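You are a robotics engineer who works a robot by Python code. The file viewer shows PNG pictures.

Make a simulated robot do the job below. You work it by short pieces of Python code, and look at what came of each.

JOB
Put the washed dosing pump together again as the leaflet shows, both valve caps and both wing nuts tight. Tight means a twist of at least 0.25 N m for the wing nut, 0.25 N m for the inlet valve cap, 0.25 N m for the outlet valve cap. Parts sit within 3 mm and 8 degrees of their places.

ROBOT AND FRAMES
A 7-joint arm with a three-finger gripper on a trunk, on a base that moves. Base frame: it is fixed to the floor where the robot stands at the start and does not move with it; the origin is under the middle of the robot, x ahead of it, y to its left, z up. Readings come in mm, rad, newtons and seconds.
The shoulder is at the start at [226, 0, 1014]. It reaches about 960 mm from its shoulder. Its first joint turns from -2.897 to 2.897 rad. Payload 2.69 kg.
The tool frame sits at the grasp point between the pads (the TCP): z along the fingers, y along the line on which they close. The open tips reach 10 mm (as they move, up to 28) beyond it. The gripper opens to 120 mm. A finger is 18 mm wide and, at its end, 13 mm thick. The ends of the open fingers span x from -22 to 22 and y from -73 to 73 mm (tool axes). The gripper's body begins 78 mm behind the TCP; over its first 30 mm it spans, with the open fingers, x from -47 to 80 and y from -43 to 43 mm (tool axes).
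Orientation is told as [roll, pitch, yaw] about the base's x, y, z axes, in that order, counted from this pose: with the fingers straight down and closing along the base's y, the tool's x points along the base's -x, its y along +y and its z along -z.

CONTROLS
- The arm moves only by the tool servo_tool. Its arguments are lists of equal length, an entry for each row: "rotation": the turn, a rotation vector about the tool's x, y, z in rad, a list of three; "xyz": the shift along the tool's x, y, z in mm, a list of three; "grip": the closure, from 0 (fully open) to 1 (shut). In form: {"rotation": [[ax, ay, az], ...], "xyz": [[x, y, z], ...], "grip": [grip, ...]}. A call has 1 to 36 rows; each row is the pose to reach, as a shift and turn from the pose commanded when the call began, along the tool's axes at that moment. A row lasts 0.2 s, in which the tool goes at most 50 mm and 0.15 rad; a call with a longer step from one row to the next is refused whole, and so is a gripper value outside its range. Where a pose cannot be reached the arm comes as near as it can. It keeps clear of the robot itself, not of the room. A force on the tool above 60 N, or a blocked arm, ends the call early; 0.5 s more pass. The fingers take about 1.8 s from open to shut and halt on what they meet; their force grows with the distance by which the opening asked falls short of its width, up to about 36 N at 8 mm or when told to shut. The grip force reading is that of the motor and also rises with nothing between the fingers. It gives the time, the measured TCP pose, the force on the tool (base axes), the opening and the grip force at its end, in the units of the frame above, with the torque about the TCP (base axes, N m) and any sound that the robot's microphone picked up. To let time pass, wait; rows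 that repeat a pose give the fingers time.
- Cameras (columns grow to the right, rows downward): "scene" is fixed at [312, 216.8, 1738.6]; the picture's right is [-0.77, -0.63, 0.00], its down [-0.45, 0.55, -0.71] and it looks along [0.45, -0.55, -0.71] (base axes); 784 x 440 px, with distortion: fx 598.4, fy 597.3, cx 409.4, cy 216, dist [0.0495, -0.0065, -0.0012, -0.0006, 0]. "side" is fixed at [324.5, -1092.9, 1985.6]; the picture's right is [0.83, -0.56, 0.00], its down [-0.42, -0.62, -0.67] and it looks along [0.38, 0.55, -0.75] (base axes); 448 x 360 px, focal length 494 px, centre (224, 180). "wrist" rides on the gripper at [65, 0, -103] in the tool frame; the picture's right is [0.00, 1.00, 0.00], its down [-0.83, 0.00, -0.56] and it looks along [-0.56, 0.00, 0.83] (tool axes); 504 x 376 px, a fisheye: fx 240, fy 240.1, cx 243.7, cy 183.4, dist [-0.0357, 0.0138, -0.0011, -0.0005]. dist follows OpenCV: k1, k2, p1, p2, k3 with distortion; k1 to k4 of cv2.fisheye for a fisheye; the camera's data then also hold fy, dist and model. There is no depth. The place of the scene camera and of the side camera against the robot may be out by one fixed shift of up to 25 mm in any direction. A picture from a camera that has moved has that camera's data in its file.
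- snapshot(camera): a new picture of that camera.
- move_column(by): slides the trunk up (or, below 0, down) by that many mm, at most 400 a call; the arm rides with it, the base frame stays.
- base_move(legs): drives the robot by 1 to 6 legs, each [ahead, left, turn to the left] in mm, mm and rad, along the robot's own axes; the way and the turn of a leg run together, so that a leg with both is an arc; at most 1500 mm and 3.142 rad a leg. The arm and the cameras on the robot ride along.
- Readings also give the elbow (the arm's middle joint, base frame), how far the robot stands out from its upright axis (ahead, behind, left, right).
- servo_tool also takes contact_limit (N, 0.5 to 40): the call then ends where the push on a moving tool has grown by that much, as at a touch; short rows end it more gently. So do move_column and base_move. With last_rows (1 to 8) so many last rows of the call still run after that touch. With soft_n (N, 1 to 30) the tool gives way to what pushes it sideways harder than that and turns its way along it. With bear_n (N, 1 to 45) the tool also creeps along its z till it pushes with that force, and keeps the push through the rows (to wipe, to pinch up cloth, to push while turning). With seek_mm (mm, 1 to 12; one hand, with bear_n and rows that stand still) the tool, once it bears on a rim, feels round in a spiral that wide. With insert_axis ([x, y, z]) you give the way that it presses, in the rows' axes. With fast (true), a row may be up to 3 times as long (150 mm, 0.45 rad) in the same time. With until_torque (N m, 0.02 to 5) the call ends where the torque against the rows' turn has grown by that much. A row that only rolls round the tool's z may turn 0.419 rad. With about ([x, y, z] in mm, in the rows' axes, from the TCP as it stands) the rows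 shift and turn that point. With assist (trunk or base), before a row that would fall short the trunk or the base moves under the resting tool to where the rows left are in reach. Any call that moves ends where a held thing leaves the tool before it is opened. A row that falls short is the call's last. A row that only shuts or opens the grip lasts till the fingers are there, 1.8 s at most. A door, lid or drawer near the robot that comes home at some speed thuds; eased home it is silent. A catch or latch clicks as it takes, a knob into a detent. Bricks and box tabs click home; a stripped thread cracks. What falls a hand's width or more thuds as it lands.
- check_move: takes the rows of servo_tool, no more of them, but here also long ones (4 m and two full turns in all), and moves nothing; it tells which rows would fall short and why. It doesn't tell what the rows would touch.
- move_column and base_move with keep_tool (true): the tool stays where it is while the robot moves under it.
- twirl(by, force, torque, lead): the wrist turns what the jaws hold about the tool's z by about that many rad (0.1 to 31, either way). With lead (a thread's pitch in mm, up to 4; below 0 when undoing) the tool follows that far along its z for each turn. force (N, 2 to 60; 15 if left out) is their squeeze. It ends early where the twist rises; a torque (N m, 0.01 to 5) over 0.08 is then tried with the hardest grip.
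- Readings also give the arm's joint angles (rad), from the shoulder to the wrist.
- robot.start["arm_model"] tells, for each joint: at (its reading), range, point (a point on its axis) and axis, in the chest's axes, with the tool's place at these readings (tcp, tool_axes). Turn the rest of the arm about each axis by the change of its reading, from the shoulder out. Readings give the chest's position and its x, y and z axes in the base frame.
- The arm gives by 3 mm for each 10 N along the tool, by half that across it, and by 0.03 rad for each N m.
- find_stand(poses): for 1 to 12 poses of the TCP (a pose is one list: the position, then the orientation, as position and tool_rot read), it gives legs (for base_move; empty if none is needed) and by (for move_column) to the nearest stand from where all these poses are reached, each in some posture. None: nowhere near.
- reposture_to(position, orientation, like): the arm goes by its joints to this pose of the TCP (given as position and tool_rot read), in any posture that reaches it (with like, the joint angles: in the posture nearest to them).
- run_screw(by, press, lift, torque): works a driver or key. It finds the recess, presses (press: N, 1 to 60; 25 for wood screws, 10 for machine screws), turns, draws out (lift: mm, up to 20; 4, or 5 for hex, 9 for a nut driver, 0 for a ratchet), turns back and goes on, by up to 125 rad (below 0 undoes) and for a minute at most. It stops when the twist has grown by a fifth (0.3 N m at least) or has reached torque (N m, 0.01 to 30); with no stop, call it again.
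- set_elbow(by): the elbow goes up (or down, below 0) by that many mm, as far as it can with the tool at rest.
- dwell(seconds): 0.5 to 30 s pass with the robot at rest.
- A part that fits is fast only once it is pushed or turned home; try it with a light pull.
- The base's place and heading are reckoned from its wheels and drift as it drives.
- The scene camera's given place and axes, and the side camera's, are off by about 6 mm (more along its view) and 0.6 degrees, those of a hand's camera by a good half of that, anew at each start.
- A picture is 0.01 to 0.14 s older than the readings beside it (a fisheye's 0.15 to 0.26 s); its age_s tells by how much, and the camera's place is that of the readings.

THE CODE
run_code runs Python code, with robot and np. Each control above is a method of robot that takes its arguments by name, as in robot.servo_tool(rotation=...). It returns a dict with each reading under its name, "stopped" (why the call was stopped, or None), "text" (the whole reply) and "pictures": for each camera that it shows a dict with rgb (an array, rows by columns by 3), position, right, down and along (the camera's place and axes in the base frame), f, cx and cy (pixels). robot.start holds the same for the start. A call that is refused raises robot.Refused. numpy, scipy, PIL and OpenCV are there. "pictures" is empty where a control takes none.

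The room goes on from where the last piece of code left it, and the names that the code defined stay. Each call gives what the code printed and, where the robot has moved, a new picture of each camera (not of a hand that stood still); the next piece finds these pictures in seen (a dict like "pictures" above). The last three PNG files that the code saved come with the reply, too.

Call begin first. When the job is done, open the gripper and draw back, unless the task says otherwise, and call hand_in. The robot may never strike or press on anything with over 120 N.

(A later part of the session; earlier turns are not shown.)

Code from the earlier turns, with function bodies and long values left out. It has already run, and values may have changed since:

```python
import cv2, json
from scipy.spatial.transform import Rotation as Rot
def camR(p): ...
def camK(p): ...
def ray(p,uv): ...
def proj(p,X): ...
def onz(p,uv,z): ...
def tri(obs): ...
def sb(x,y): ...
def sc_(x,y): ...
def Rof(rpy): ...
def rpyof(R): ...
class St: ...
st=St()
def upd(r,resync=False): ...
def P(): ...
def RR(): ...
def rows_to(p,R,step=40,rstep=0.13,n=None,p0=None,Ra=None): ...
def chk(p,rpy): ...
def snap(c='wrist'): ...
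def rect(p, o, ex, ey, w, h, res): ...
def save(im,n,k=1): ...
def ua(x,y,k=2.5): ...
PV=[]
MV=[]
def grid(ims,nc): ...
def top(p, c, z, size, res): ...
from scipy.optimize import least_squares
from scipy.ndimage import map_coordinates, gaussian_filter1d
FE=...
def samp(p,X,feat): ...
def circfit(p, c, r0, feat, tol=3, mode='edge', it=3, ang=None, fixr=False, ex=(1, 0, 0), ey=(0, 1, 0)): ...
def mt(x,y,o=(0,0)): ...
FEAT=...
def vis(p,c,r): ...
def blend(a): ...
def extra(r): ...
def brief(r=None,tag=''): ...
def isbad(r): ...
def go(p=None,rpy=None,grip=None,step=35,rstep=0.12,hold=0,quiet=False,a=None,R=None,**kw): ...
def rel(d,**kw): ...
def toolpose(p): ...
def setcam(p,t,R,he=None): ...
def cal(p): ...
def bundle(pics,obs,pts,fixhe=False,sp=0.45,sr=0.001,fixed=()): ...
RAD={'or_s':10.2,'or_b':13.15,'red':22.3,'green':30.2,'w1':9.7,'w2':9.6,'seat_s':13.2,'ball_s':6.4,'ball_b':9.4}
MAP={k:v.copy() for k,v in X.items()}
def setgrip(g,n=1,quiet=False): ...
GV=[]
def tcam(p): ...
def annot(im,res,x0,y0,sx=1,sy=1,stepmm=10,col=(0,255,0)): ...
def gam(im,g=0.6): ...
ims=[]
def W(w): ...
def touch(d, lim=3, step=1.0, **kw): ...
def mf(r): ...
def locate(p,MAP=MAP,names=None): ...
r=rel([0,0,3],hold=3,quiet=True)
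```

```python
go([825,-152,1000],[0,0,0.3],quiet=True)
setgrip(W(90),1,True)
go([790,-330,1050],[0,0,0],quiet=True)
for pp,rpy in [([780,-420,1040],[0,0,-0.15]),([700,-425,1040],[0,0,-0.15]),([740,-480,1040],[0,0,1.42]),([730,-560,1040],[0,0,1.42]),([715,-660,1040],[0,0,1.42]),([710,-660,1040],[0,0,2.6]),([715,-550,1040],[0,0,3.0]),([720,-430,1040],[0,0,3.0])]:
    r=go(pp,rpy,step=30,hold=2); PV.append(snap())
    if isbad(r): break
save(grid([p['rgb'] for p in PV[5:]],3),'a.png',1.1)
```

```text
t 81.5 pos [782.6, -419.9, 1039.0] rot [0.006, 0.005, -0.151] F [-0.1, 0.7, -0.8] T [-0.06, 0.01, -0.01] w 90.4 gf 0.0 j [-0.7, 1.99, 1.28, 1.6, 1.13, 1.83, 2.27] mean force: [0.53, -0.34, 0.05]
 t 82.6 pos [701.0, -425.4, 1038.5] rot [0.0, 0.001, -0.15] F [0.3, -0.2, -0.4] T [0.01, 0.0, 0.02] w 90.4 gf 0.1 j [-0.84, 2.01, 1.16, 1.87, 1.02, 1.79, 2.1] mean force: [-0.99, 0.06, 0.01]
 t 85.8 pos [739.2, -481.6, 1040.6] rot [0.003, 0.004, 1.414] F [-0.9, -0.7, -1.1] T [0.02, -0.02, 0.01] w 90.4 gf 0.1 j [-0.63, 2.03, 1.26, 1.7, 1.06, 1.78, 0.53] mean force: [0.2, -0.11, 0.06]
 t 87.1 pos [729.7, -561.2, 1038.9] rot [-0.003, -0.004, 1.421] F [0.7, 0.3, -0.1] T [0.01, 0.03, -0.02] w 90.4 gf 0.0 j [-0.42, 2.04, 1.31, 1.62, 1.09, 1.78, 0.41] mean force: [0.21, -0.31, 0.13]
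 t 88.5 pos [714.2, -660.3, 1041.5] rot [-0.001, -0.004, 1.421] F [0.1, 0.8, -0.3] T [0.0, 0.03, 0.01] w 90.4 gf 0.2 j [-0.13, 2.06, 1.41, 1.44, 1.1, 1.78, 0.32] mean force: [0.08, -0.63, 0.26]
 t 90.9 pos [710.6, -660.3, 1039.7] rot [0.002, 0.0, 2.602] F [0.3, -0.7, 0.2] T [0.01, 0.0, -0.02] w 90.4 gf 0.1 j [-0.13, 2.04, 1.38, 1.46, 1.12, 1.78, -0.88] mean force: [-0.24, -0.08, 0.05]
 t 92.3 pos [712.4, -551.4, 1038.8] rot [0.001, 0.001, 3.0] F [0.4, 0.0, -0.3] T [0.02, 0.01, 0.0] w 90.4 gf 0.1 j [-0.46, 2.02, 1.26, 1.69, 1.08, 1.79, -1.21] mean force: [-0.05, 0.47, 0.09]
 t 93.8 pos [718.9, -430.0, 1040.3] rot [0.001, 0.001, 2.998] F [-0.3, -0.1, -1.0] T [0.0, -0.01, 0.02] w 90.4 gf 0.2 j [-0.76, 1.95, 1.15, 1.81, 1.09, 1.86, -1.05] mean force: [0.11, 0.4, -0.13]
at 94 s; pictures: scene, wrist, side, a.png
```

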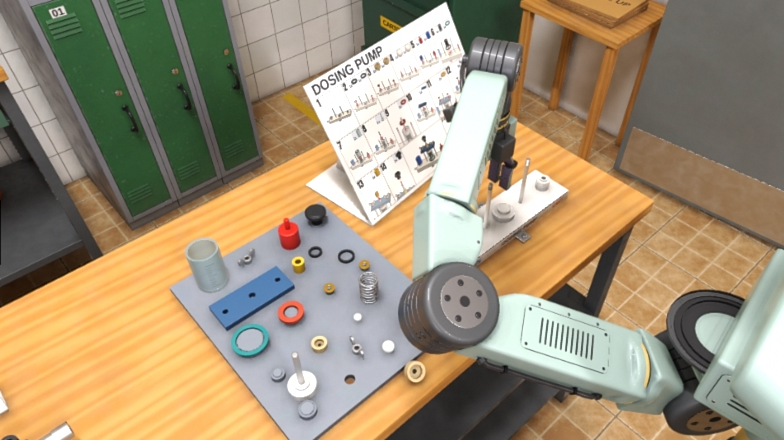

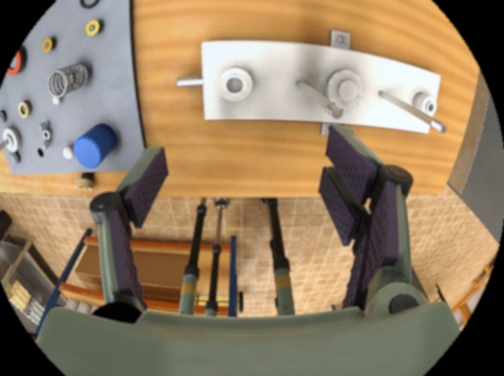

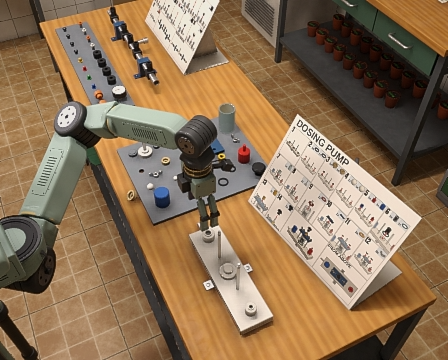

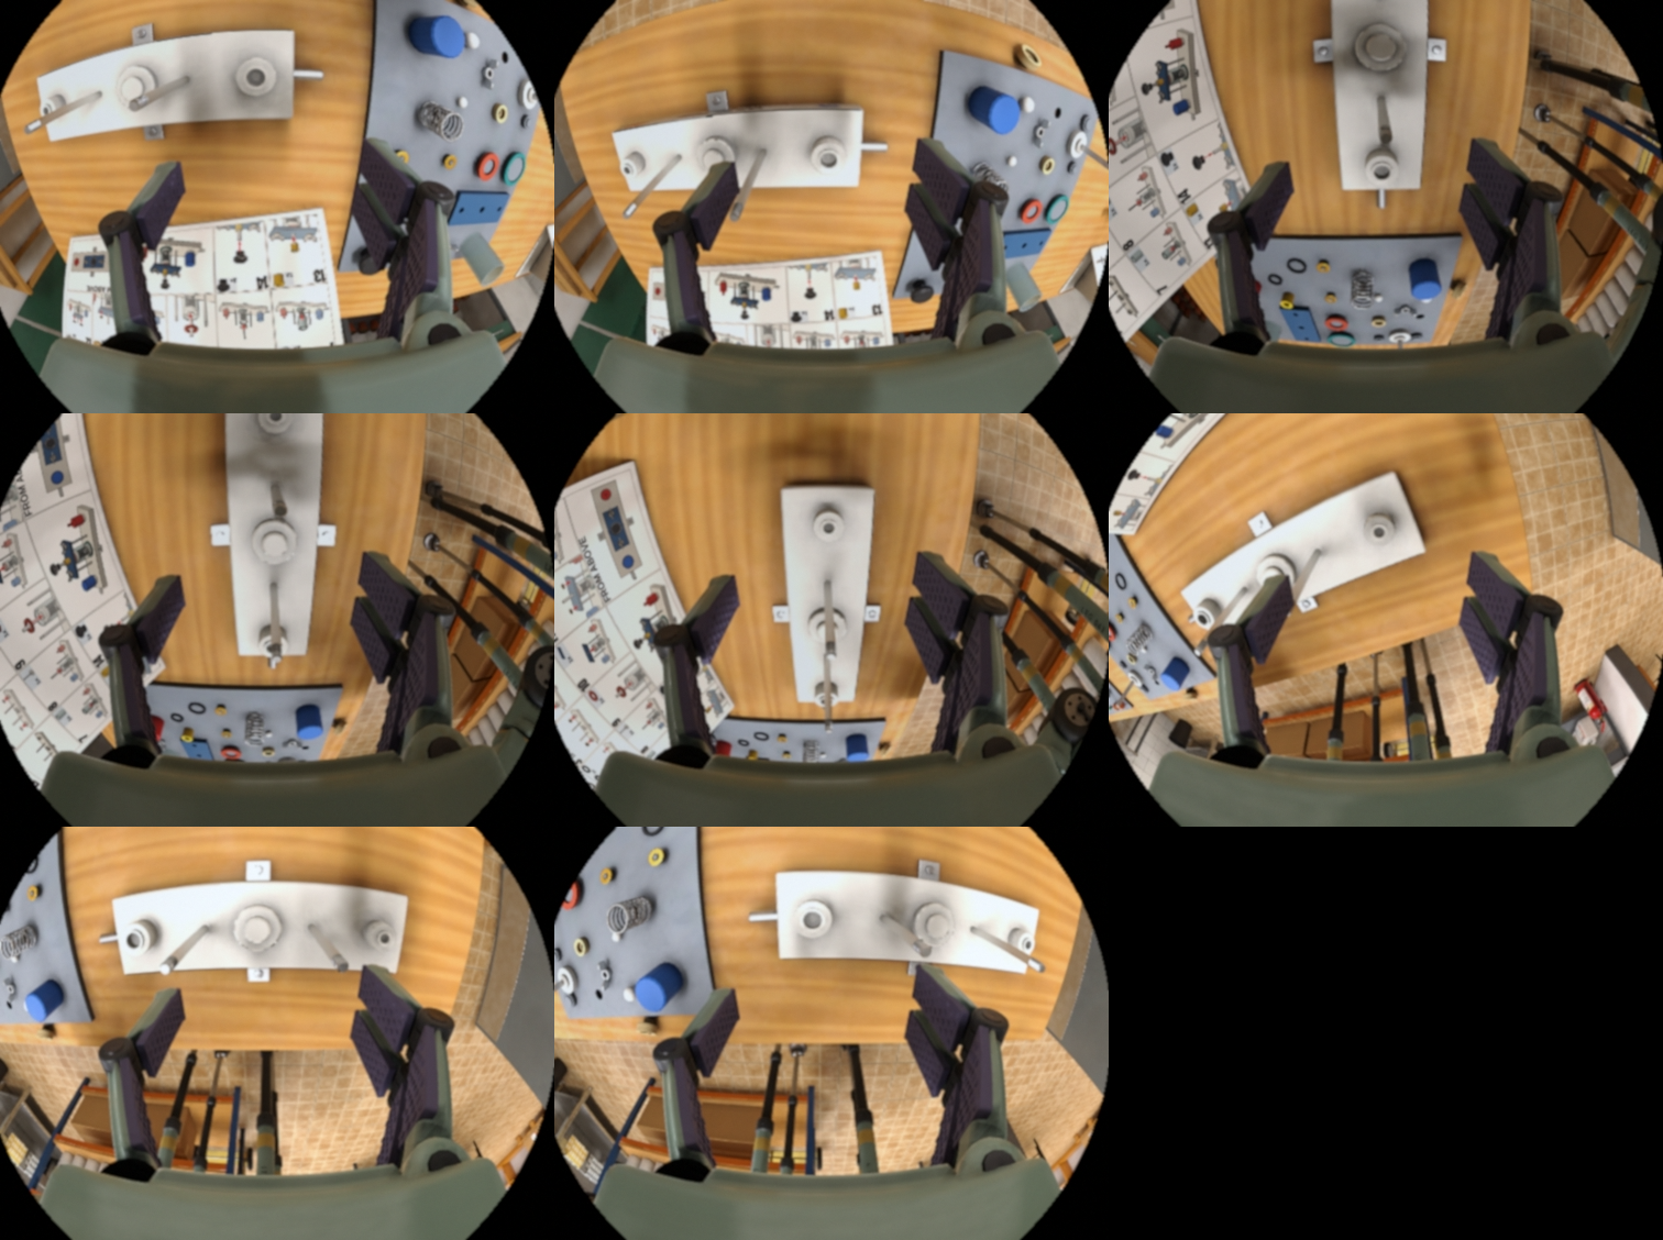

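```python
PVc=[cal(p) for p in PV]
def topg(q,c,z,size,res,g=10):
    return annot(top(q,c,z,size,res),res,c[1]+size/2,c[0]+size/2,-1,-1,g)
save(grid([topg(PVc[i],(742,-425),912,60,6) for i in (3,4,5,6,7,11,12,2)],4),'a.png')
save(grid([topg(PVc[i],(706,-662),912,60,6) for i in (0,1,2,3,8,9,10,11)],4),'b.png')
save(grid([topg(PVc[i],(724,-545),893,340,2.2,20) for i in (2,11,8,4)],2),'c.png')
```

```text
at 94 s; pictures: a.png, b.png, c.png
```

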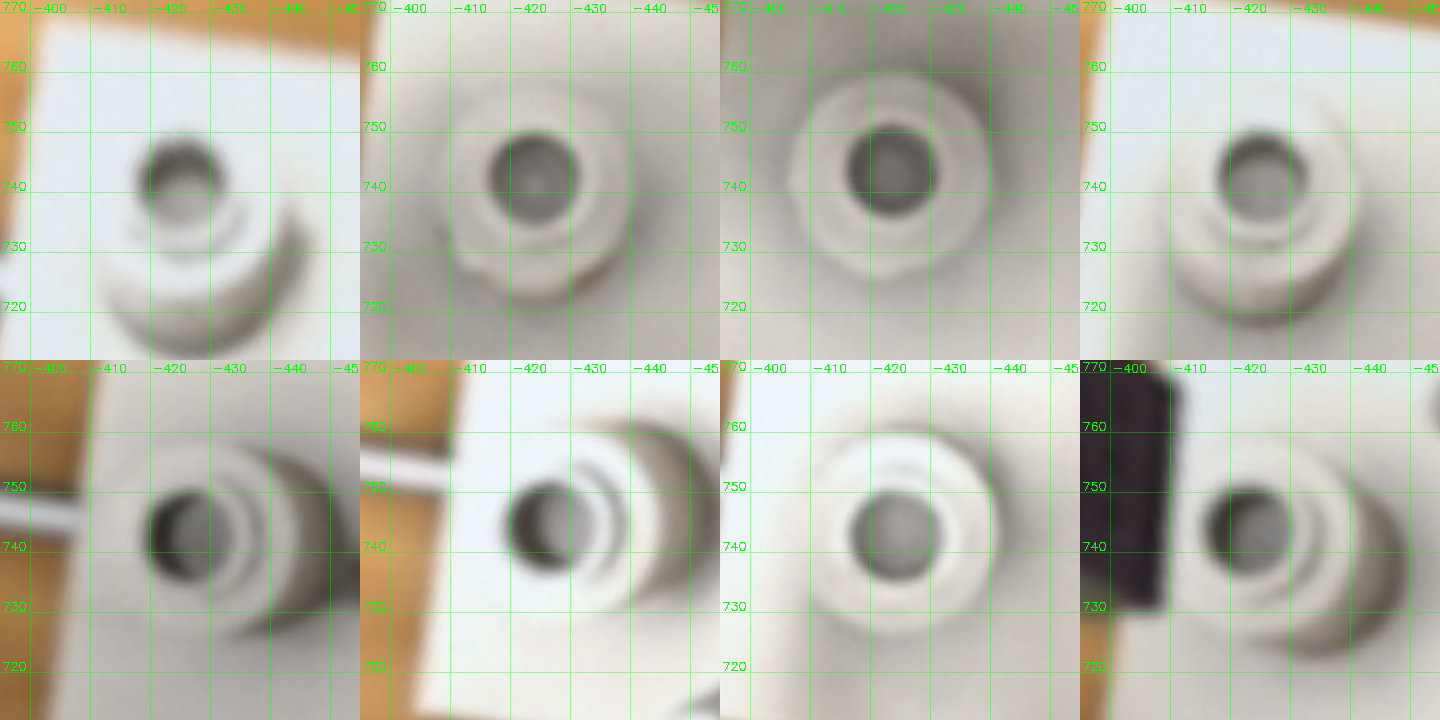

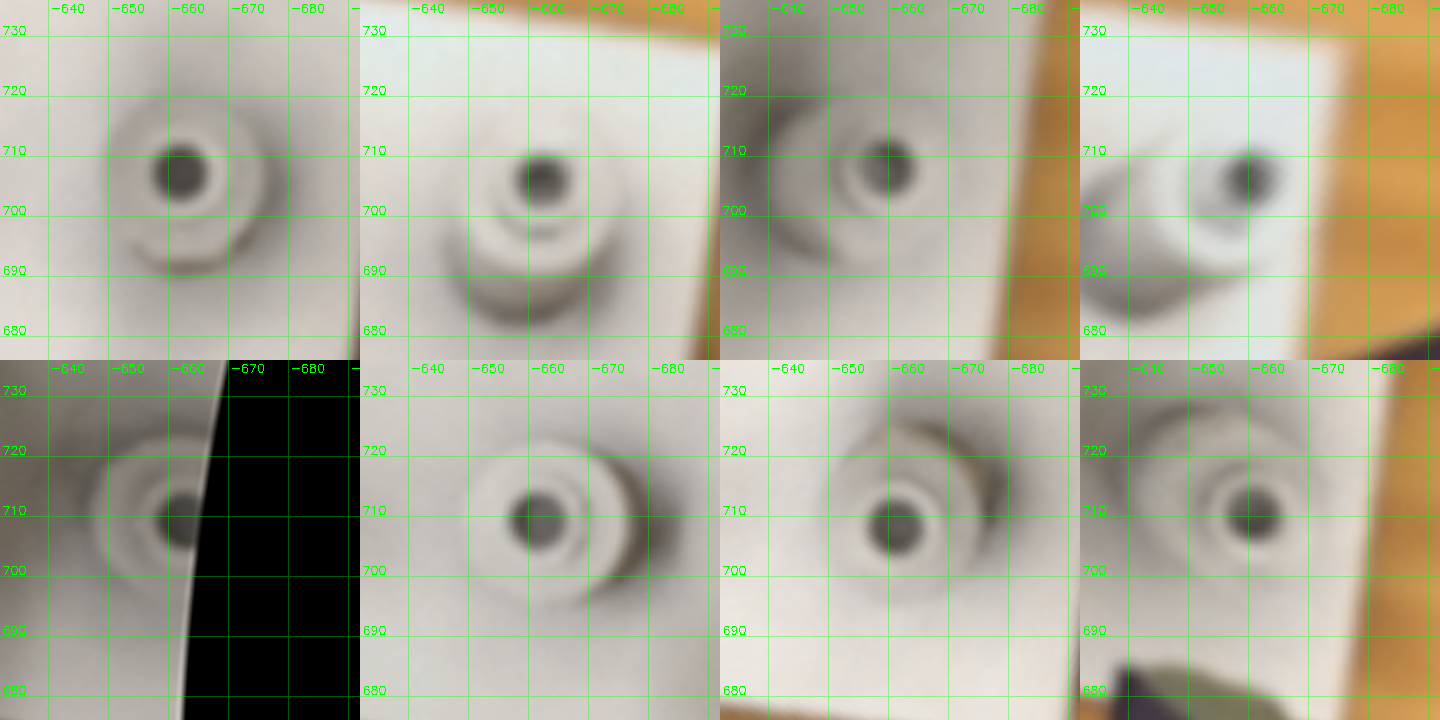

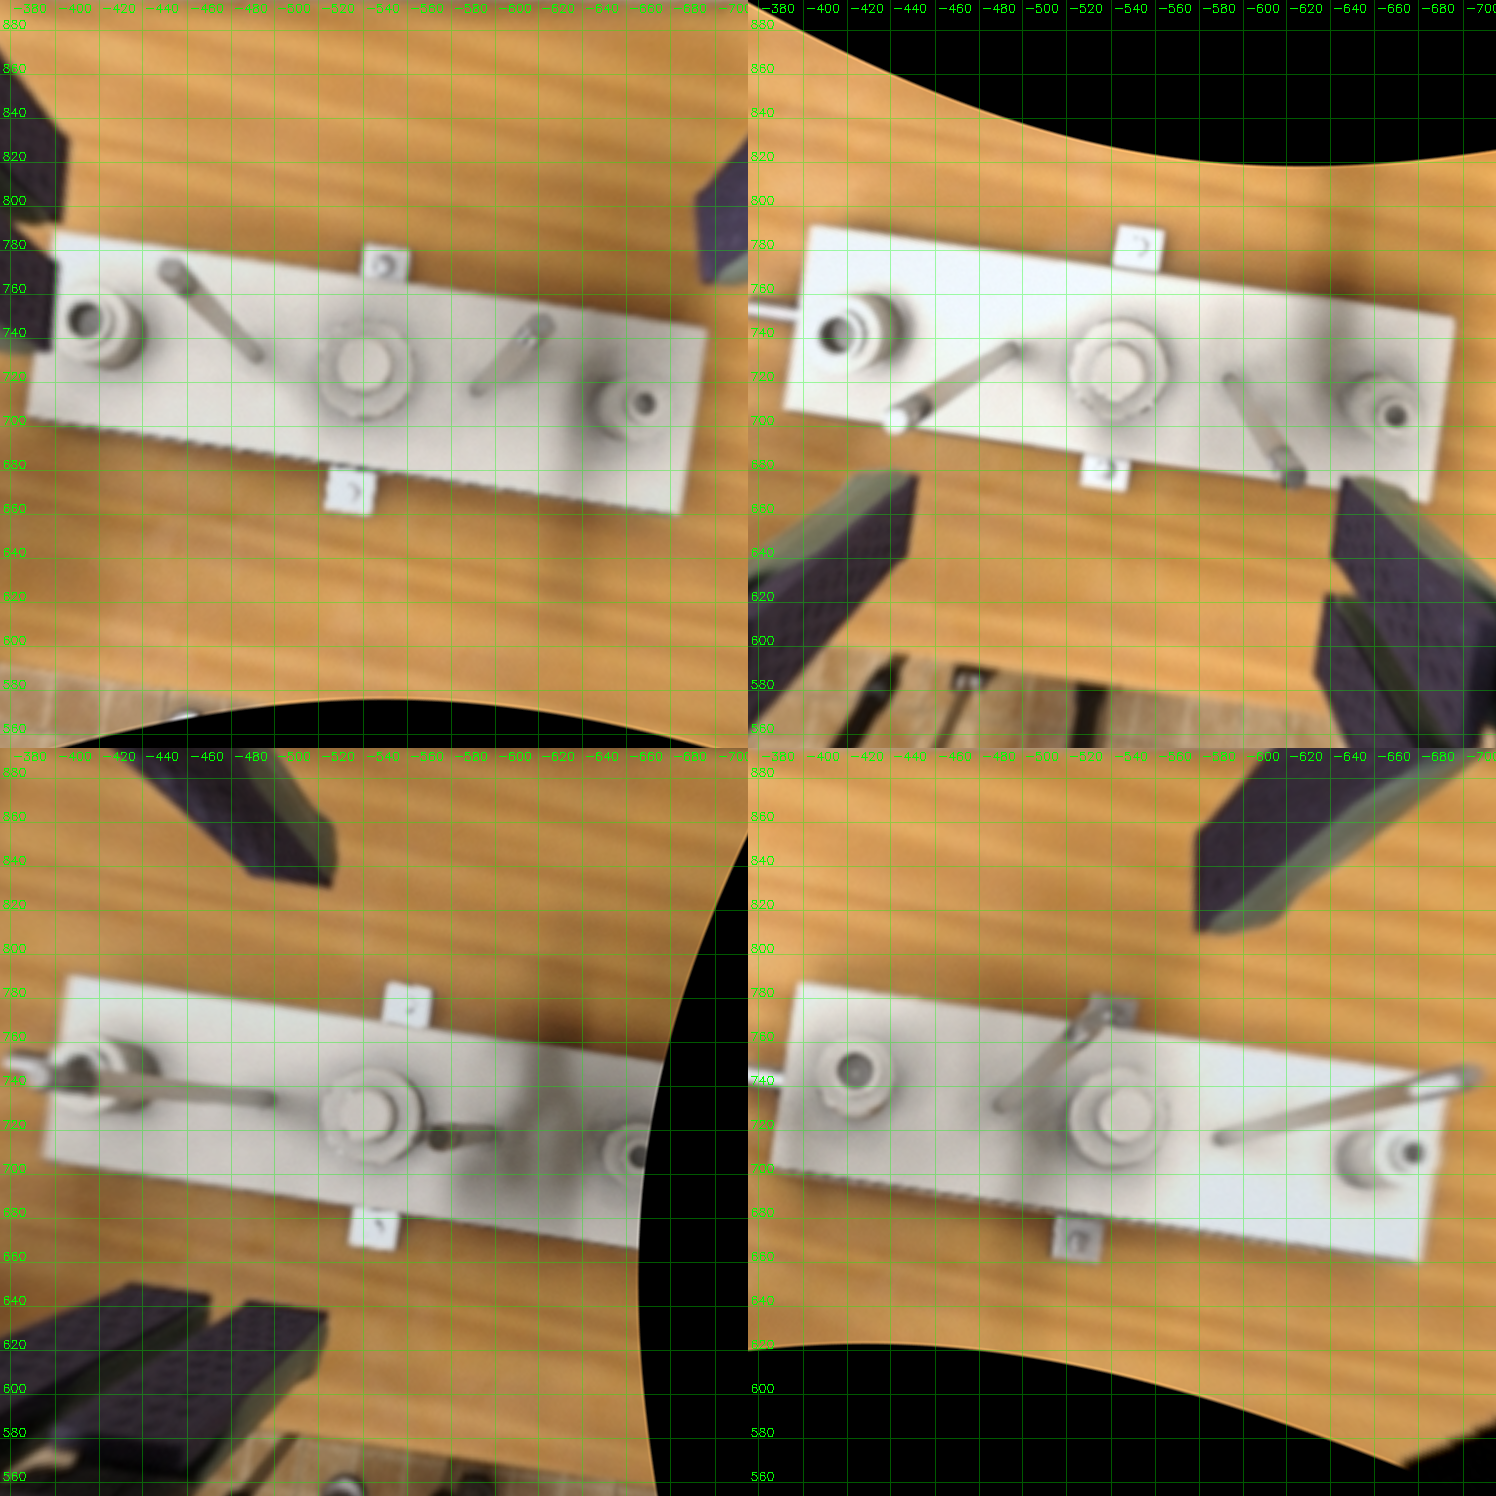

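```python
FE['white']=lambda i:i[...,2]-0.6*i[...,0]
def linefit(q,A,B,feat,nrm,tol=5,n=14,mask=None):
    A=np.array(A,float);B=np.array(B,float);f=np.linspace(0,1,n);base=A+(B-A)*f[:,None];rs=np.arange(-tol-1,tol+1.01,0.1)
    v=samp(q,base[:,None,:]+rs[None,:,None]*nrm,feat); g=-gaussian_filter1d(v,5,axis=1,order=1,mode='nearest')
    i=g[:,10:-10].argmax(1)+10; return base+rs[i][:,None]*nrm
th=-0.146; pu=np.array([np.sin(th),-np.cos(th),0]); pv=np.array([np.cos(th),np.sin(th),0])  # pu: inlet->outlet, pv: away from robot
print(pu,pv)
POBS=[]
for k,c,r,idx in (('inlet',[743,-424.5,914],7.6,(0,2,3,4,5,6,7,11,12)),('outlet',[708,-661.5,914],4.8,(0,1,2,3,9,10,11,12))):
    for i in idx:
        cc,rr,e=circfit(PVc[i],c,r,'dark',tol=3,it=4); print(k,i,cc,round(rr,2),round(e,2),PVc[i]['position'])
        if e<0.3: POBS.append((k,i,proj(PVc[i],cc)))
for k in ('inlet','outlet'): print(k,tri([(PVc[i],uv) for kk,i,uv in POBS if kk==k]))
```

```text
[-0.15 -0.99  0.  ] [ 0.99 -0.15  0.  ]
inlet 0 [ 741.3 -427.6  914. ] 6.65 0.19 [ 657.57 -672.01 1161.27]
inlet 2 [ 742.88 -424.23  914.  ] 7.26 0.1 [ 675.45 -548.29 1168.65]
inlet 3 [ 739.81 -425.55  914.  ] 7.11 0.1 [ 581.42 -443.99 1158.41]
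inlet 4 [ 741.59 -424.15  914.  ] 7.55 0.0 [ 675.41 -428.64 1161.12]
inlet 5 [ 743.23 -423.61  914.  ] 7.55 0.1 [ 720.03 -412.13 1139.06]
inlet 6 [ 741.24 -425.36  914.  ] 7.47 0.1 [ 638.49 -416.59 1138.88]
inlet 7 [ 742.38 -427.66  914.  ] 7.32 0.09 [ 730.83 -543.53 1140.91]
inlet 11 [ 744.43 -428.05  914.  ] 7.25 0.09 [ 775.58 -559.63 1138.29]
inlet 12 [ 742.92 -424.54  914.  ] 7.61 0.09 [ 781.14 -437.52 1140.62]
outlet 0 [ 706.7  -662.22  914.  ] 4.39 0.07 [ 657.57 -672.01 1161.27]
outlet 1 [ 704.59 -662.1   914.  ] 4.06 0.1 [ 574.41 -622.21 1156.64]
outlet 2 [ 707.67 -659.02  914.  ] 4.38 0.09 [ 675.45 -548.29 1168.65]
outlet 3 [ 705.03 -658.69  914.  ] 3.82 0.12 [ 581.42 -443.99 1158.41]
outlet 9 [ 709.14 -662.3   914.  ] 4.54 0.01 [ 706.01 -723.21 1140.67]
outlet 10 [ 708.63 -661.58  914.  ] 4.43 0.01 [ 764.48 -691.25 1139.46]
outlet 11 [ 710.79 -660.11  914.  ] 4.34 0.09 [ 775.58 -559.63 1138.29]
outlet 12 [ 708.85 -658.11  914.  ] 4.1 0.1 [ 781.14 -437.52 1140.62]
inlet (array([ 742.96, -424.52,  910.11]), [0.5, 1.7, 0.7, 0.5, 1.0, 0.9, 1.0, 1.3, 0.7])
outlet (array([ 708.  , -661.88,  909.53]), [0.4, 1.1, 0.7, 0.7, 1.4, 1.0, 1.4, 0.5])
at 94 s; pictures: none, as the robot has not moved
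```

```python
def fmask(w):
    # picture mask of the fingers and body at opening w
    m=np.zeros((376,504),np.uint8); q=tcam(MV[0]); zt=28 if w<50 else 28-18*((w-30)/90)**2
    for sg,xs in ((-1,(-11,12)),(1,(-24,25))):
        for pts_ in ([(x,sg*y,z) for x in xs for y,z in ((w/2-1,zt+1),(w/2+14,zt+1),(w/2+24,zt-55),(w/2-1,zt-55))],
                     [(x,sg*y,z) for x in xs for y,z in ((w/2-1,zt-50),(w/2+26,zt-50),(48,-85),(15,-85))]):
            cv2.fillConvexPoly(m,cv2.convexHull(proj(q,np.array(pts_,float)).astype(np.int32)),1)
    m[303:]=1; yy,xx=np.mgrid[:376,:504]; m[np.hypot(xx-243.7,yy-183.4)>238]=1; m[:3]=1; m[:,:3]=1; m[:,-3:]=1
    return cv2.dilate(m,np.ones((7,7),np.uint8))
def free(q,Xs,m):
    uv=np.atleast_2d(proj(q,Xs)); ok=(uv[:,0]>=0)&(uv[:,0]<503)&(uv[:,1]>=0)&(uv[:,1]<375)
    o=np.zeros(len(uv),bool); o[ok]=m[uv[ok,1].astype(int),uv[ok,0].astype(int)]==0; return o
PM=dict(c=np.array([725.5,-543.2]),th=-0.146,z=890.,L=149.,Wd=42.,ui=-120.,uo=120.,zn=910.)
def paxes(m): return np.array([np.sin(m['th']),-np.cos(m['th']),0]),np.array([np.cos(m['th']),np.sin(m['th']),0])
def PP(u,v=0,z=None,m=None):
    m=m or PM; a,b=paxes(m); return np.r_[m['c'],m['z'] if z is None else z]+u*a+v*b
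def edgeobs(q,tol=4,m=None):
    m=m or PM; a,b=paxes(m); c=PP(0,m=m); mk=fmask(q['w']); out=[]
    for j,(n,h,t,ext) in enumerate(((b,m['Wd'],a,m['L']),(-b,m['Wd'],a,m['L']),(a,m['L'],b,m['Wd']),(-a,m['L'],b,m['Wd']))):
        if (q['position']-c)@n>h-4: continue
        ss=np.arange(-ext+6,ext-5,6.0); ss=ss[abs(ss)>(26 if j<2 else (14 if j==3 else -1))]
        base=c+n*h+ss[:,None]*t; ok=free(q,base+3*n,mk)&free(q,base-3*n,mk); base=base[ok]
        if len(base)<2: continue
        rs=np.arange(-tol-2,tol+2.01,0.1); Xs=base[:,None,:]+rs[None,:,None]*n
        v=samp(q,Xs,'white'); g=-gaussian_filter1d(v,5,axis=1,order=1,mode='nearest'); i=g[:,20:-20].argmax(1)+20
        for k in range(len(base)):
            if 20<i[k]<len(rs)-21 and v[k,max(i[k]-25,0)]>25 and v[k,min(i[k]+25,len(rs)-1)]<0: out.append((j,proj(q,Xs[k,i[k]])))
    return out
def edgeres(q,eo,m):
    if not eo: return np.zeros(0)
    a,b=paxes(m); c=PP(0,m=m); N=np.array([b,-b,a,-a]); H=np.array([m['Wd'],m['Wd'],m['L'],m['L']])
    j=np.array([e[0] for e in eo]); Xp=np.atleast_2d(onz(q,np.array([e[1] for e in eo]),m['z']))
    d=Xp-q['position']; dist=np.linalg.norm(d,axis=1)
    sc=np.sqrt(1-(((d/dist[:,None])*N[j]).sum(1))**2)
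    return (((Xp-c)*N[j]).sum(1)-H[j])*240/dist*sc
def fitpump(pics,EO,POBS):
    n=len(pics); tp=[toolpose(p) for p in pics]
    def un(x):
        m=dict(c=x[:2],th=x[2]/1000,z=x[3],L=x[4],Wd=x[5],ui=x[6],uo=x[7],zn=x[8]); d=x[9:].reshape(n,6)
        return m,d,[setcam(pics[i],tp[i][0]+d[i,:3],Rot.from_rotvec(d[i,3:]/1000).as_matrix()@tp[i][1]) for i in range(n)]
    def f(x):
        m,d,cs=un(x); r=[d[:,:3].ravel()/0.7,d[:,3:].ravel()/1.5]
        for i in range(n): r.append(edgeres(cs[i],EO[i],m)/0.5)
        for k,i,uv in POBS: r.append((proj(cs[i],PP(m['ui'] if k=='inlet' else m['uo'],0,m['zn'],m))-uv)/0.2)
        return np.concatenate(r)
    so=least_squares(f,np.r_[PM['c'],PM['th']*1000,PM['z'],PM['L'],PM['Wd'],PM['ui'],PM['uo'],PM['zn'],np.zeros(6*n)],loss='soft_l1')
    return un(so.x)
for it in range(2):
    EO=[edgeobs(q,5 if it==0 else 2.5) for q in PVc]
    PM,d,PVc=fitpump(PV,EO,POBS); print(PM)
print(d.round(1))
print([ (len(e),np.median(abs(edgeres(q,e,PM))).round(2)) for q,e in zip(PVc,EO)])
print([np.linalg.norm(proj(PVc[i],PP(PM['ui'] if k=='inlet' else PM['uo'],0,PM['zn']))-uv).round(1) for k,i,uv in POBS])
q=tcam(MV[0])
for w,uv in ((120,(68,221)),(84,(125/1.1,224/1.1)),(60,(712/1.1-504,217/1.1)),(36,(1298/1.1-1008,214/1.1)),(24,(202/1.1,627/1.1-376)),(12,(772/1.1-504,628/1.1-376)),(0,(1344/1.1-1008,631/1.1-376))):
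    dd=ray(q,uv); print(w,q['position']+dd*(10-q['position'][0])/dd[0])
```

```text
{'c': array([ 725.68, -543.4 ]), 'th': np.float64(-0.14593394315118424), 'z': np.float64(884.3184935945559), 'L': np.float64(154.94738744390511), 'Wd': np.float64(44.43465699589424), 'ui': np.float64(-120.20819258344679), 'uo': np.float64(120.18047906817975), 'zn': np.float64(910.0738869962993)}
{'c': array([ 725.71, -543.39]), 'th': np.float64(-0.14583435064491201), 'z': np.float64(883.9149204269803), 'L': np.float64(155.23244262741196), 'Wd': np.float64(44.5718681319437), 'ui': np.float64(-120.20962767638184), 'uo': np.float64(120.15770366507799), 'zn': np.float64(910.0489480311556)}
[[ 0.8 -0.  -0.6 -0.1 -0.3  0.1]
 [ 0.7  0.1  0.3 -1.2 -0.1  7.3]
 [-0.2 -1.6 -0.8 -1.   0.6  1.8]
 [ 0.3  0.6  0.9 -0.5 -0.4  1.5]
 [ 0.2 -0.3  0.  -0.1  0.3 -0.3]
 [-0.8 -0.7 -0.4  0.8  0.4 -0.9]
 [ 0.1  0.9  0.   1.5  0.  -1.1]
 [ 0.1  0.9  0.4  0.7  0.2 -1.9]
 [-1.6  0.5  0.8  0.7  0.4  1.8]
 [-1.2 -0.4 -1.6 -0.7  1.1  0.9]
 [ 0.5 -1.  -0.4 -0.6 -0.3 -1.1]
 [-0.7  0.3  1.8 -0.4  0.8 -0.9]
 [ 0.5 -0.  -0.1 -1.   0.3 -0.9]]
[(38, np.float64(0.07)), (38, np.float64(0.08)), (53, np.float64(0.07)), (51, np.float64(0.08)), (63, np.float64(0.08)), (94, np.float64(0.12)), (46, np.float64(0.08)), (56, np.float64(0.11)), (83, np.float64(0.09)), (84, np.float64(0.09)), (33, np.float64(0.1)), (50, np.float64(0.07)), (97, np.float64(0.07))]
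[np.float64(0.1), np.float64(0.0), np.float64(0.0), np.float64(0.3), np.float64(0.5), np.float64(0.1), np.float64(0.4), np.float64(0.2), np.float64(0.5), np.float64(0.2), np.float64(0.2), np.float64(0.2), np.float64(0.1), np.float64(0.5), np.float64(0.1), np.float64(0.2), np.float64(0.4)]
120 [ 10.   -69.45 -46.4 ]
84 [ 10.   -51.93 -34.33]
60 [ 10.   -39.97 -29.79]
36 [ 10.   -28.3  -27.78]
24 [ 10.   -23.66 -27.37]
12 [ 10.   -17.97 -27.9 ]
0 [ 10.   -11.68 -29.56]
at 94 s; pictures: none, as the robot has not moved
```

```python
INL=PP(-120.2,0,910); OUT=PP(120.2,0,910); CEN=PP(0); print(INL,OUT,CEN)
TIPW=[0,12,24,36,48,60,72,84,100,120]; TIPZ=[26.8,27.8,28.2,27.9,27.2,26.0,24.1,21.5,17,10]
def tip(w): return float(np.interp(w,TIPW,TIPZ))
ZM=872.4
go([800,-330,1040],[0,0,1.5],quiet=True)
go([896.5,-272.5,1000],[0,0,0.3],grip=W(46),quiet=True)
go([896.5,-272.5,915],[0,0,0.3],step=20,hold=2)
p=snap(); q=cal(p)
c,r,e=circfit(q,MAP['or_b'],13.8,'dark',mode='ridge'); print(c,r,e,q['t'])
save(topg(q,c,874,80,10),'a.png')
```

```text
[ 743.17 -424.47  910.  ] [ 708.24 -662.32  910.  ] [ 725.71 -543.39  883.91]
 t 100.9 pos [896.9, -272.5, 913.9] rot [0.002, 0.004, 0.299] F [-0.1, 0.4, -0.6] T [-0.01, -0.04, 0.02] w 46.4 gf 0.0 j [-0.77, 1.74, 1.42, 1.32, 1.44, 1.76, 2.26] mean force: [0.05, -0.45, -0.24]
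[ 896.04 -272.28  873.55] 13.516638976626991 0.29982264670131187 [ 896.97 -272.41  914.31]
at 101 s; pictures: scene, wrist, side, a.png
```

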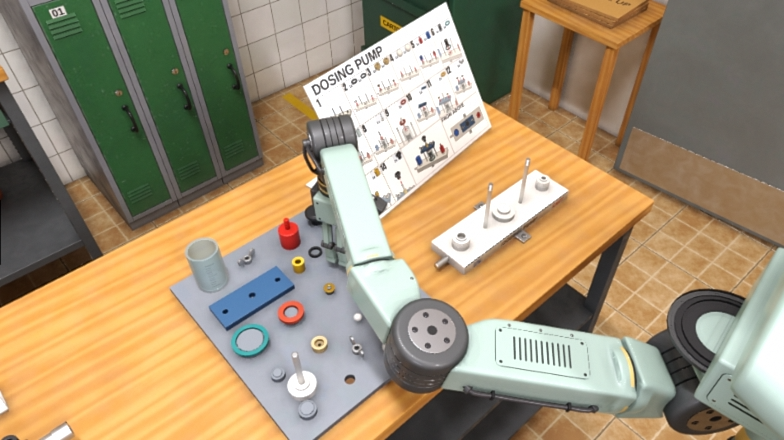

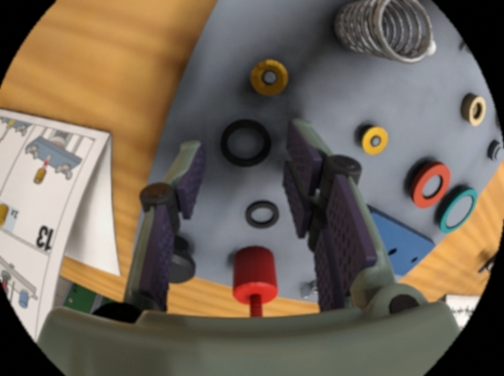

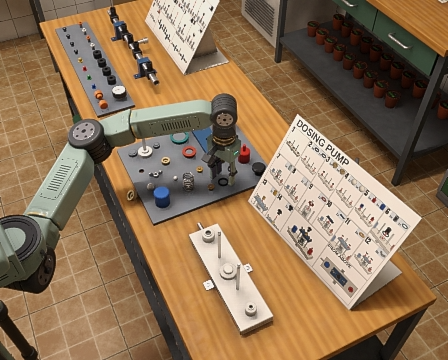

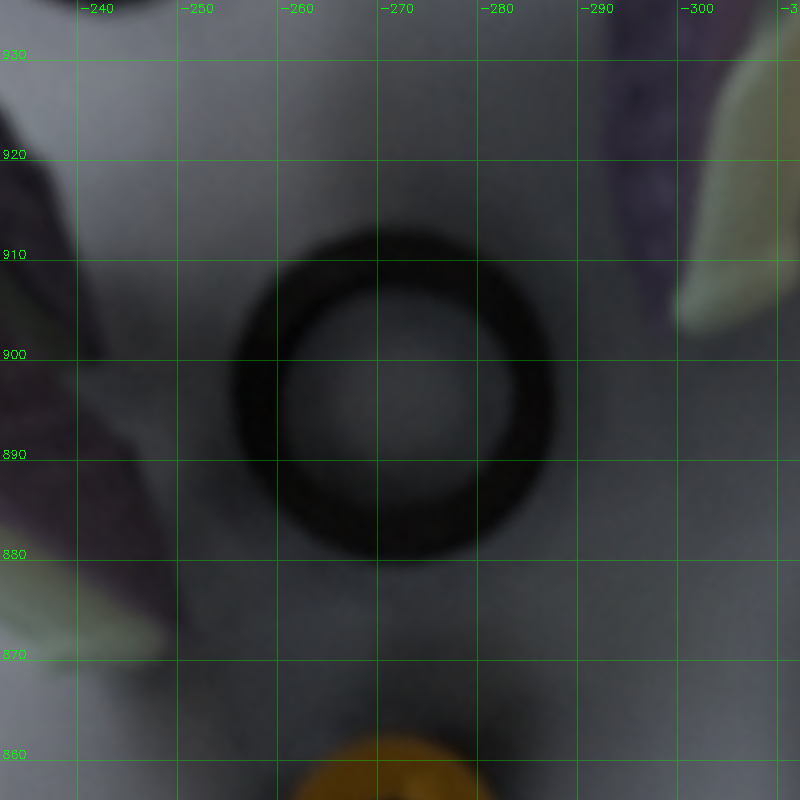

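```python
FE['ldark']=lambda i:-40*np.log(i.mean(-1)+8)
def intool(q,c): return q['Rt'].T@(np.array(c)-q['t'])
c,r,e=circfit(q,c,16.2,'ldark',tol=2); print(c,r,e,intool(q,c))
setgrip(W(39),1,True)
rel([c[0]-q['t'][0],c[1]-q['t'][1],-10],step=5,quiet=True)
r=touch([0,0,-8],lim=2.5,step=0.7)
r=rel([0,0,0],hold=3)
p=snap(); q=cal(p); c,r,e=circfit(q,c,16.2,'ldark',tol=2); print(c,r,e,intool(q,c))
```

```text
[ 896.66 -271.76  873.55] 16.310828762303686 0.19598458024917775 [-0.06  0.66 40.76]
 t 104.9 pos [896.8, -273.2, 900.6] rot [0.004, -0.002, 0.298] F [0.0, -0.5, -0.6] T [-0.01, 0.02, 0.02] w 39.5 gf 0.0 j [-0.78, 1.72, 1.44, 1.35, 1.46, 1.74, 2.25] stopped in row 10: the force on the tool changed by as much as was asked; the commanded pose now lies on the row's line, as far along as the tool got
 t 105.8 pos [896.8, -273.1, 900.6] rot [0.004, -0.002, 0.298] F [0.2, 0.8, -0.2] T [0.0, 0.0, 0.0] w 39.5 gf 0.0 j [-0.78, 1.72, 1.44, 1.35, 1.46, 1.74, 2.25] mean force: [-0.18, 0.13, 0.2]
[ 896.75 -272.26  873.55] 16.508904186746598 0.17045999607825735 [-0.02  0.79 26.72]
at 106 s; pictures: scene, wrist, side
```

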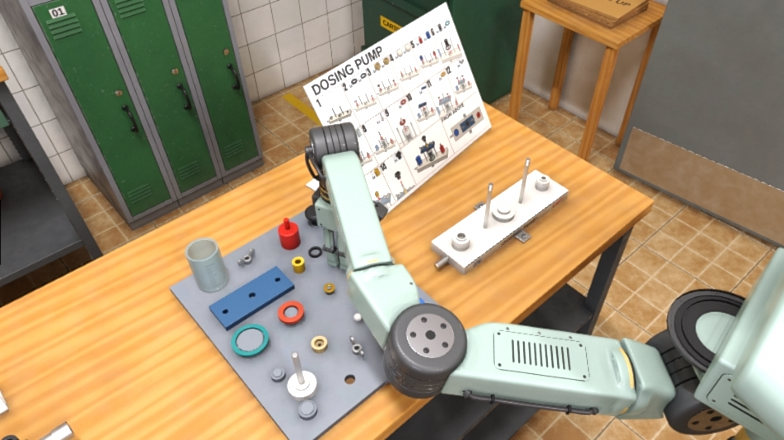

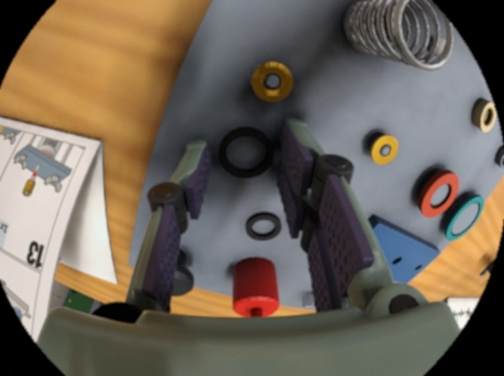

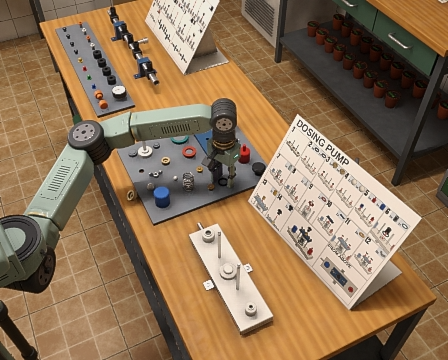

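```python
def zoom(p,n='a.png',k=5,box=(175,80,325,240),g=0.7):
    im=gam(p['rgb'][box[1]:box[3],box[0]:box[2]],g); 
    if n: save(im,n,k)
    return im
r=setgrip(W(29),3)
p1=snap()
r=rel([0,0,15],step=4,hold=2)
p2=snap()
save(np.hstack([zoom(p1,None),zoom(p2,None)]),'a.png',5)
```

```text
t 106.8 pos [896.8, -273.1, 900.6] rot [0.004, -0.002, 0.298] F [-0.4, -0.8, 1.1] T [0.0, -0.02, 0.01] w 31.1 gf 5.5 j [-0.78, 1.72, 1.44, 1.35, 1.46, 1.74, 2.25] mean force: [0.23, -0.01, 0.3]
 t 108.1 pos [895.5, -271.5, 915.8] rot [0.004, -0.002, 0.298] F [0.2, -0.2, -0.3] T [0.01, -0.05, 0.0] w 31.1 gf 5.5 j [-0.77, 1.74, 1.42, 1.34, 1.44, 1.75, 2.26] mean force: [-0.63, -0.14, -0.13]
at 108 s; pictures: scene, wrist, side, a.png
```

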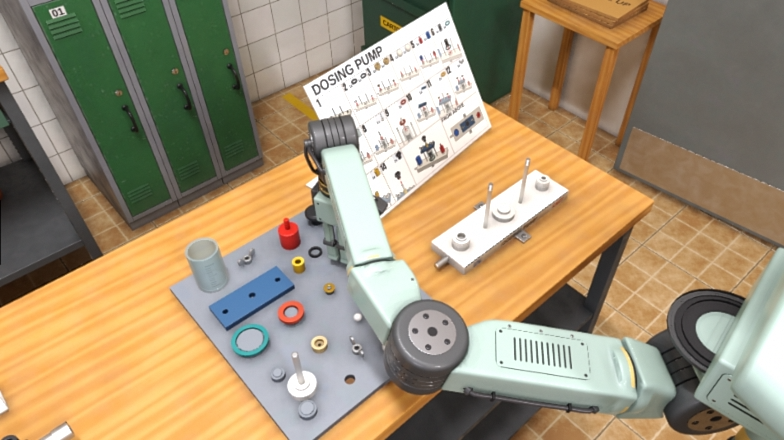

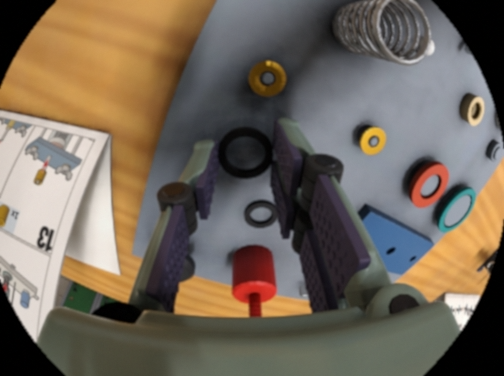

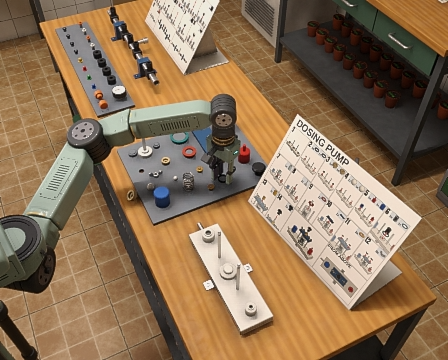

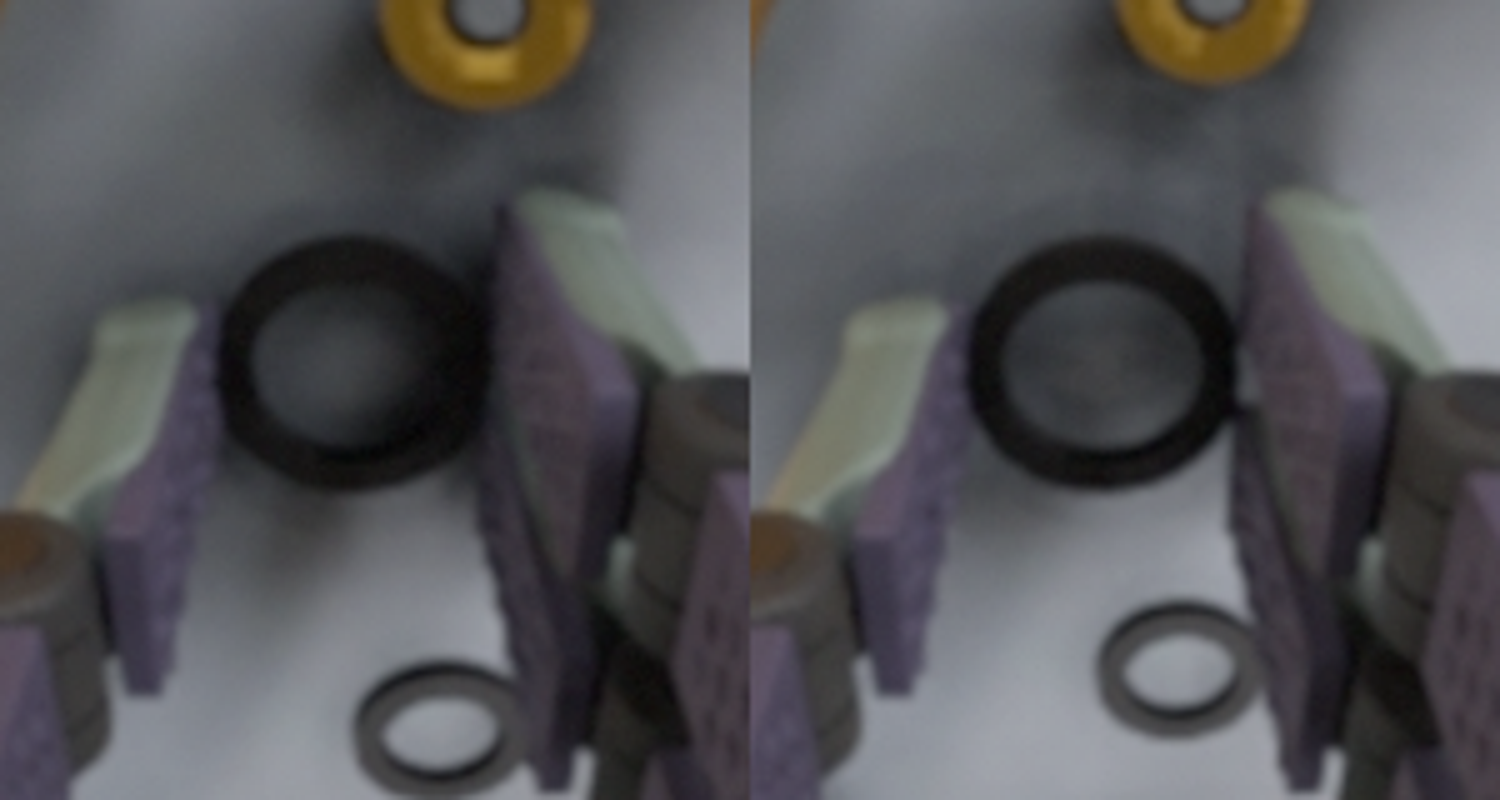

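```python
def locpump(p,bores=(),verbose=True):
    t,R=toolpose(p); q=setcam(p,t,R)
    for it in range(2):
        eo=edgeobs(q,4 if it==0 else 2); ob=[]
        for Xb,rb in bores:
            cc,rr,e=circfit(q,Xb,rb,'dark',tol=2,it=3)
            if e<0.25 and abs(rr-rb)<0.7: ob.append((Xb,proj(q,cc)))
        def un(d): return setcam(p,t+d[:3],Rot.from_rotvec(d[3:]/1000).as_matrix()@R)
        def f(d):
            c=un(d); return np.concatenate([d[:3]/0.9,d[3:5]/1.5,d[5:]/3,edgeres(c,eo,PM)/0.5]+[(proj(c,Xb)-uv)/0.25 for Xb,uv in ob])
        so=least_squares(f,np.zeros(6),loss='soft_l1'); q=un(so.x)
    if verbose: print('locpump: edges',np.bincount([e[0] for e in eo],minlength=4) if eo else 0,'bores',len(ob),'dev',so.x,'res',np.median(abs(edgeres(q,eo,PM))).round(2) if eo else None,'t',q['t'])
    return q
go([890,-280,1020],quiet=True)
go([INL[0],INL[1]+20,1030],[0,0,-0.146],quiet=True)
go([INL[0],INL[1],950],step=15,hold=2)
p=snap(); q=locpump(p,[(INL,7.6)])
tq=tcam(p)
for zt in (25,26,27):
    print(zt,circfit(tq,[0,0,zt],16.3,'ldark',tol=2,ang=np.r_[-50:50:4,130:230:4]),circfit(tq,[0,0,zt],11.8,'ldark',tol=2,mode='inner'))
zoom(p,k=6)
```

```text
t 112.5 pos [743.2, -423.0, 949.5] rot [-0.005, 0.0, -0.14] F [0.3, -0.4, -0.2] T [0.01, -0.02, 0.0] w 31.1 gf 5.6 j [-0.78, 1.84, 1.31, 1.89, 1.23, 1.72, 2.12] mean force: [0.43, -0.48, -0.22]
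locpump: edges [25  0  0  4] bores 0 dev [-0.25  0.44 -0.12  0.23  0.05 -0.99] res 0.08 t [ 743.32 -423.91  949.45]
25 (array([ 0.99,  0.38, 25.  ]), np.float64(16.03026602481066), 0.10212354468047558) (array([ 0.62,  0.58, 25.  ]), np.float64(11.583949323093176), 0.24882681780995597)
26 (array([ 0.49,  0.39, 26.  ]), np.float64(16.158709838506955), 0.09905333512189607) (array([ 0.12,  0.6 , 26.  ]), np.float64(11.67835989071153), 0.2491200704300507)
27 (array([-0.01,  0.4 , 27.  ]), np.float64(16.28594867889275), 0.10337313237285173) (array([-0.4,  0.6, 27. ]), np.float64(11.773374209561538), 0.21377080130958248)
at 113 s; pictures: scene, wrist, side, a.png
```

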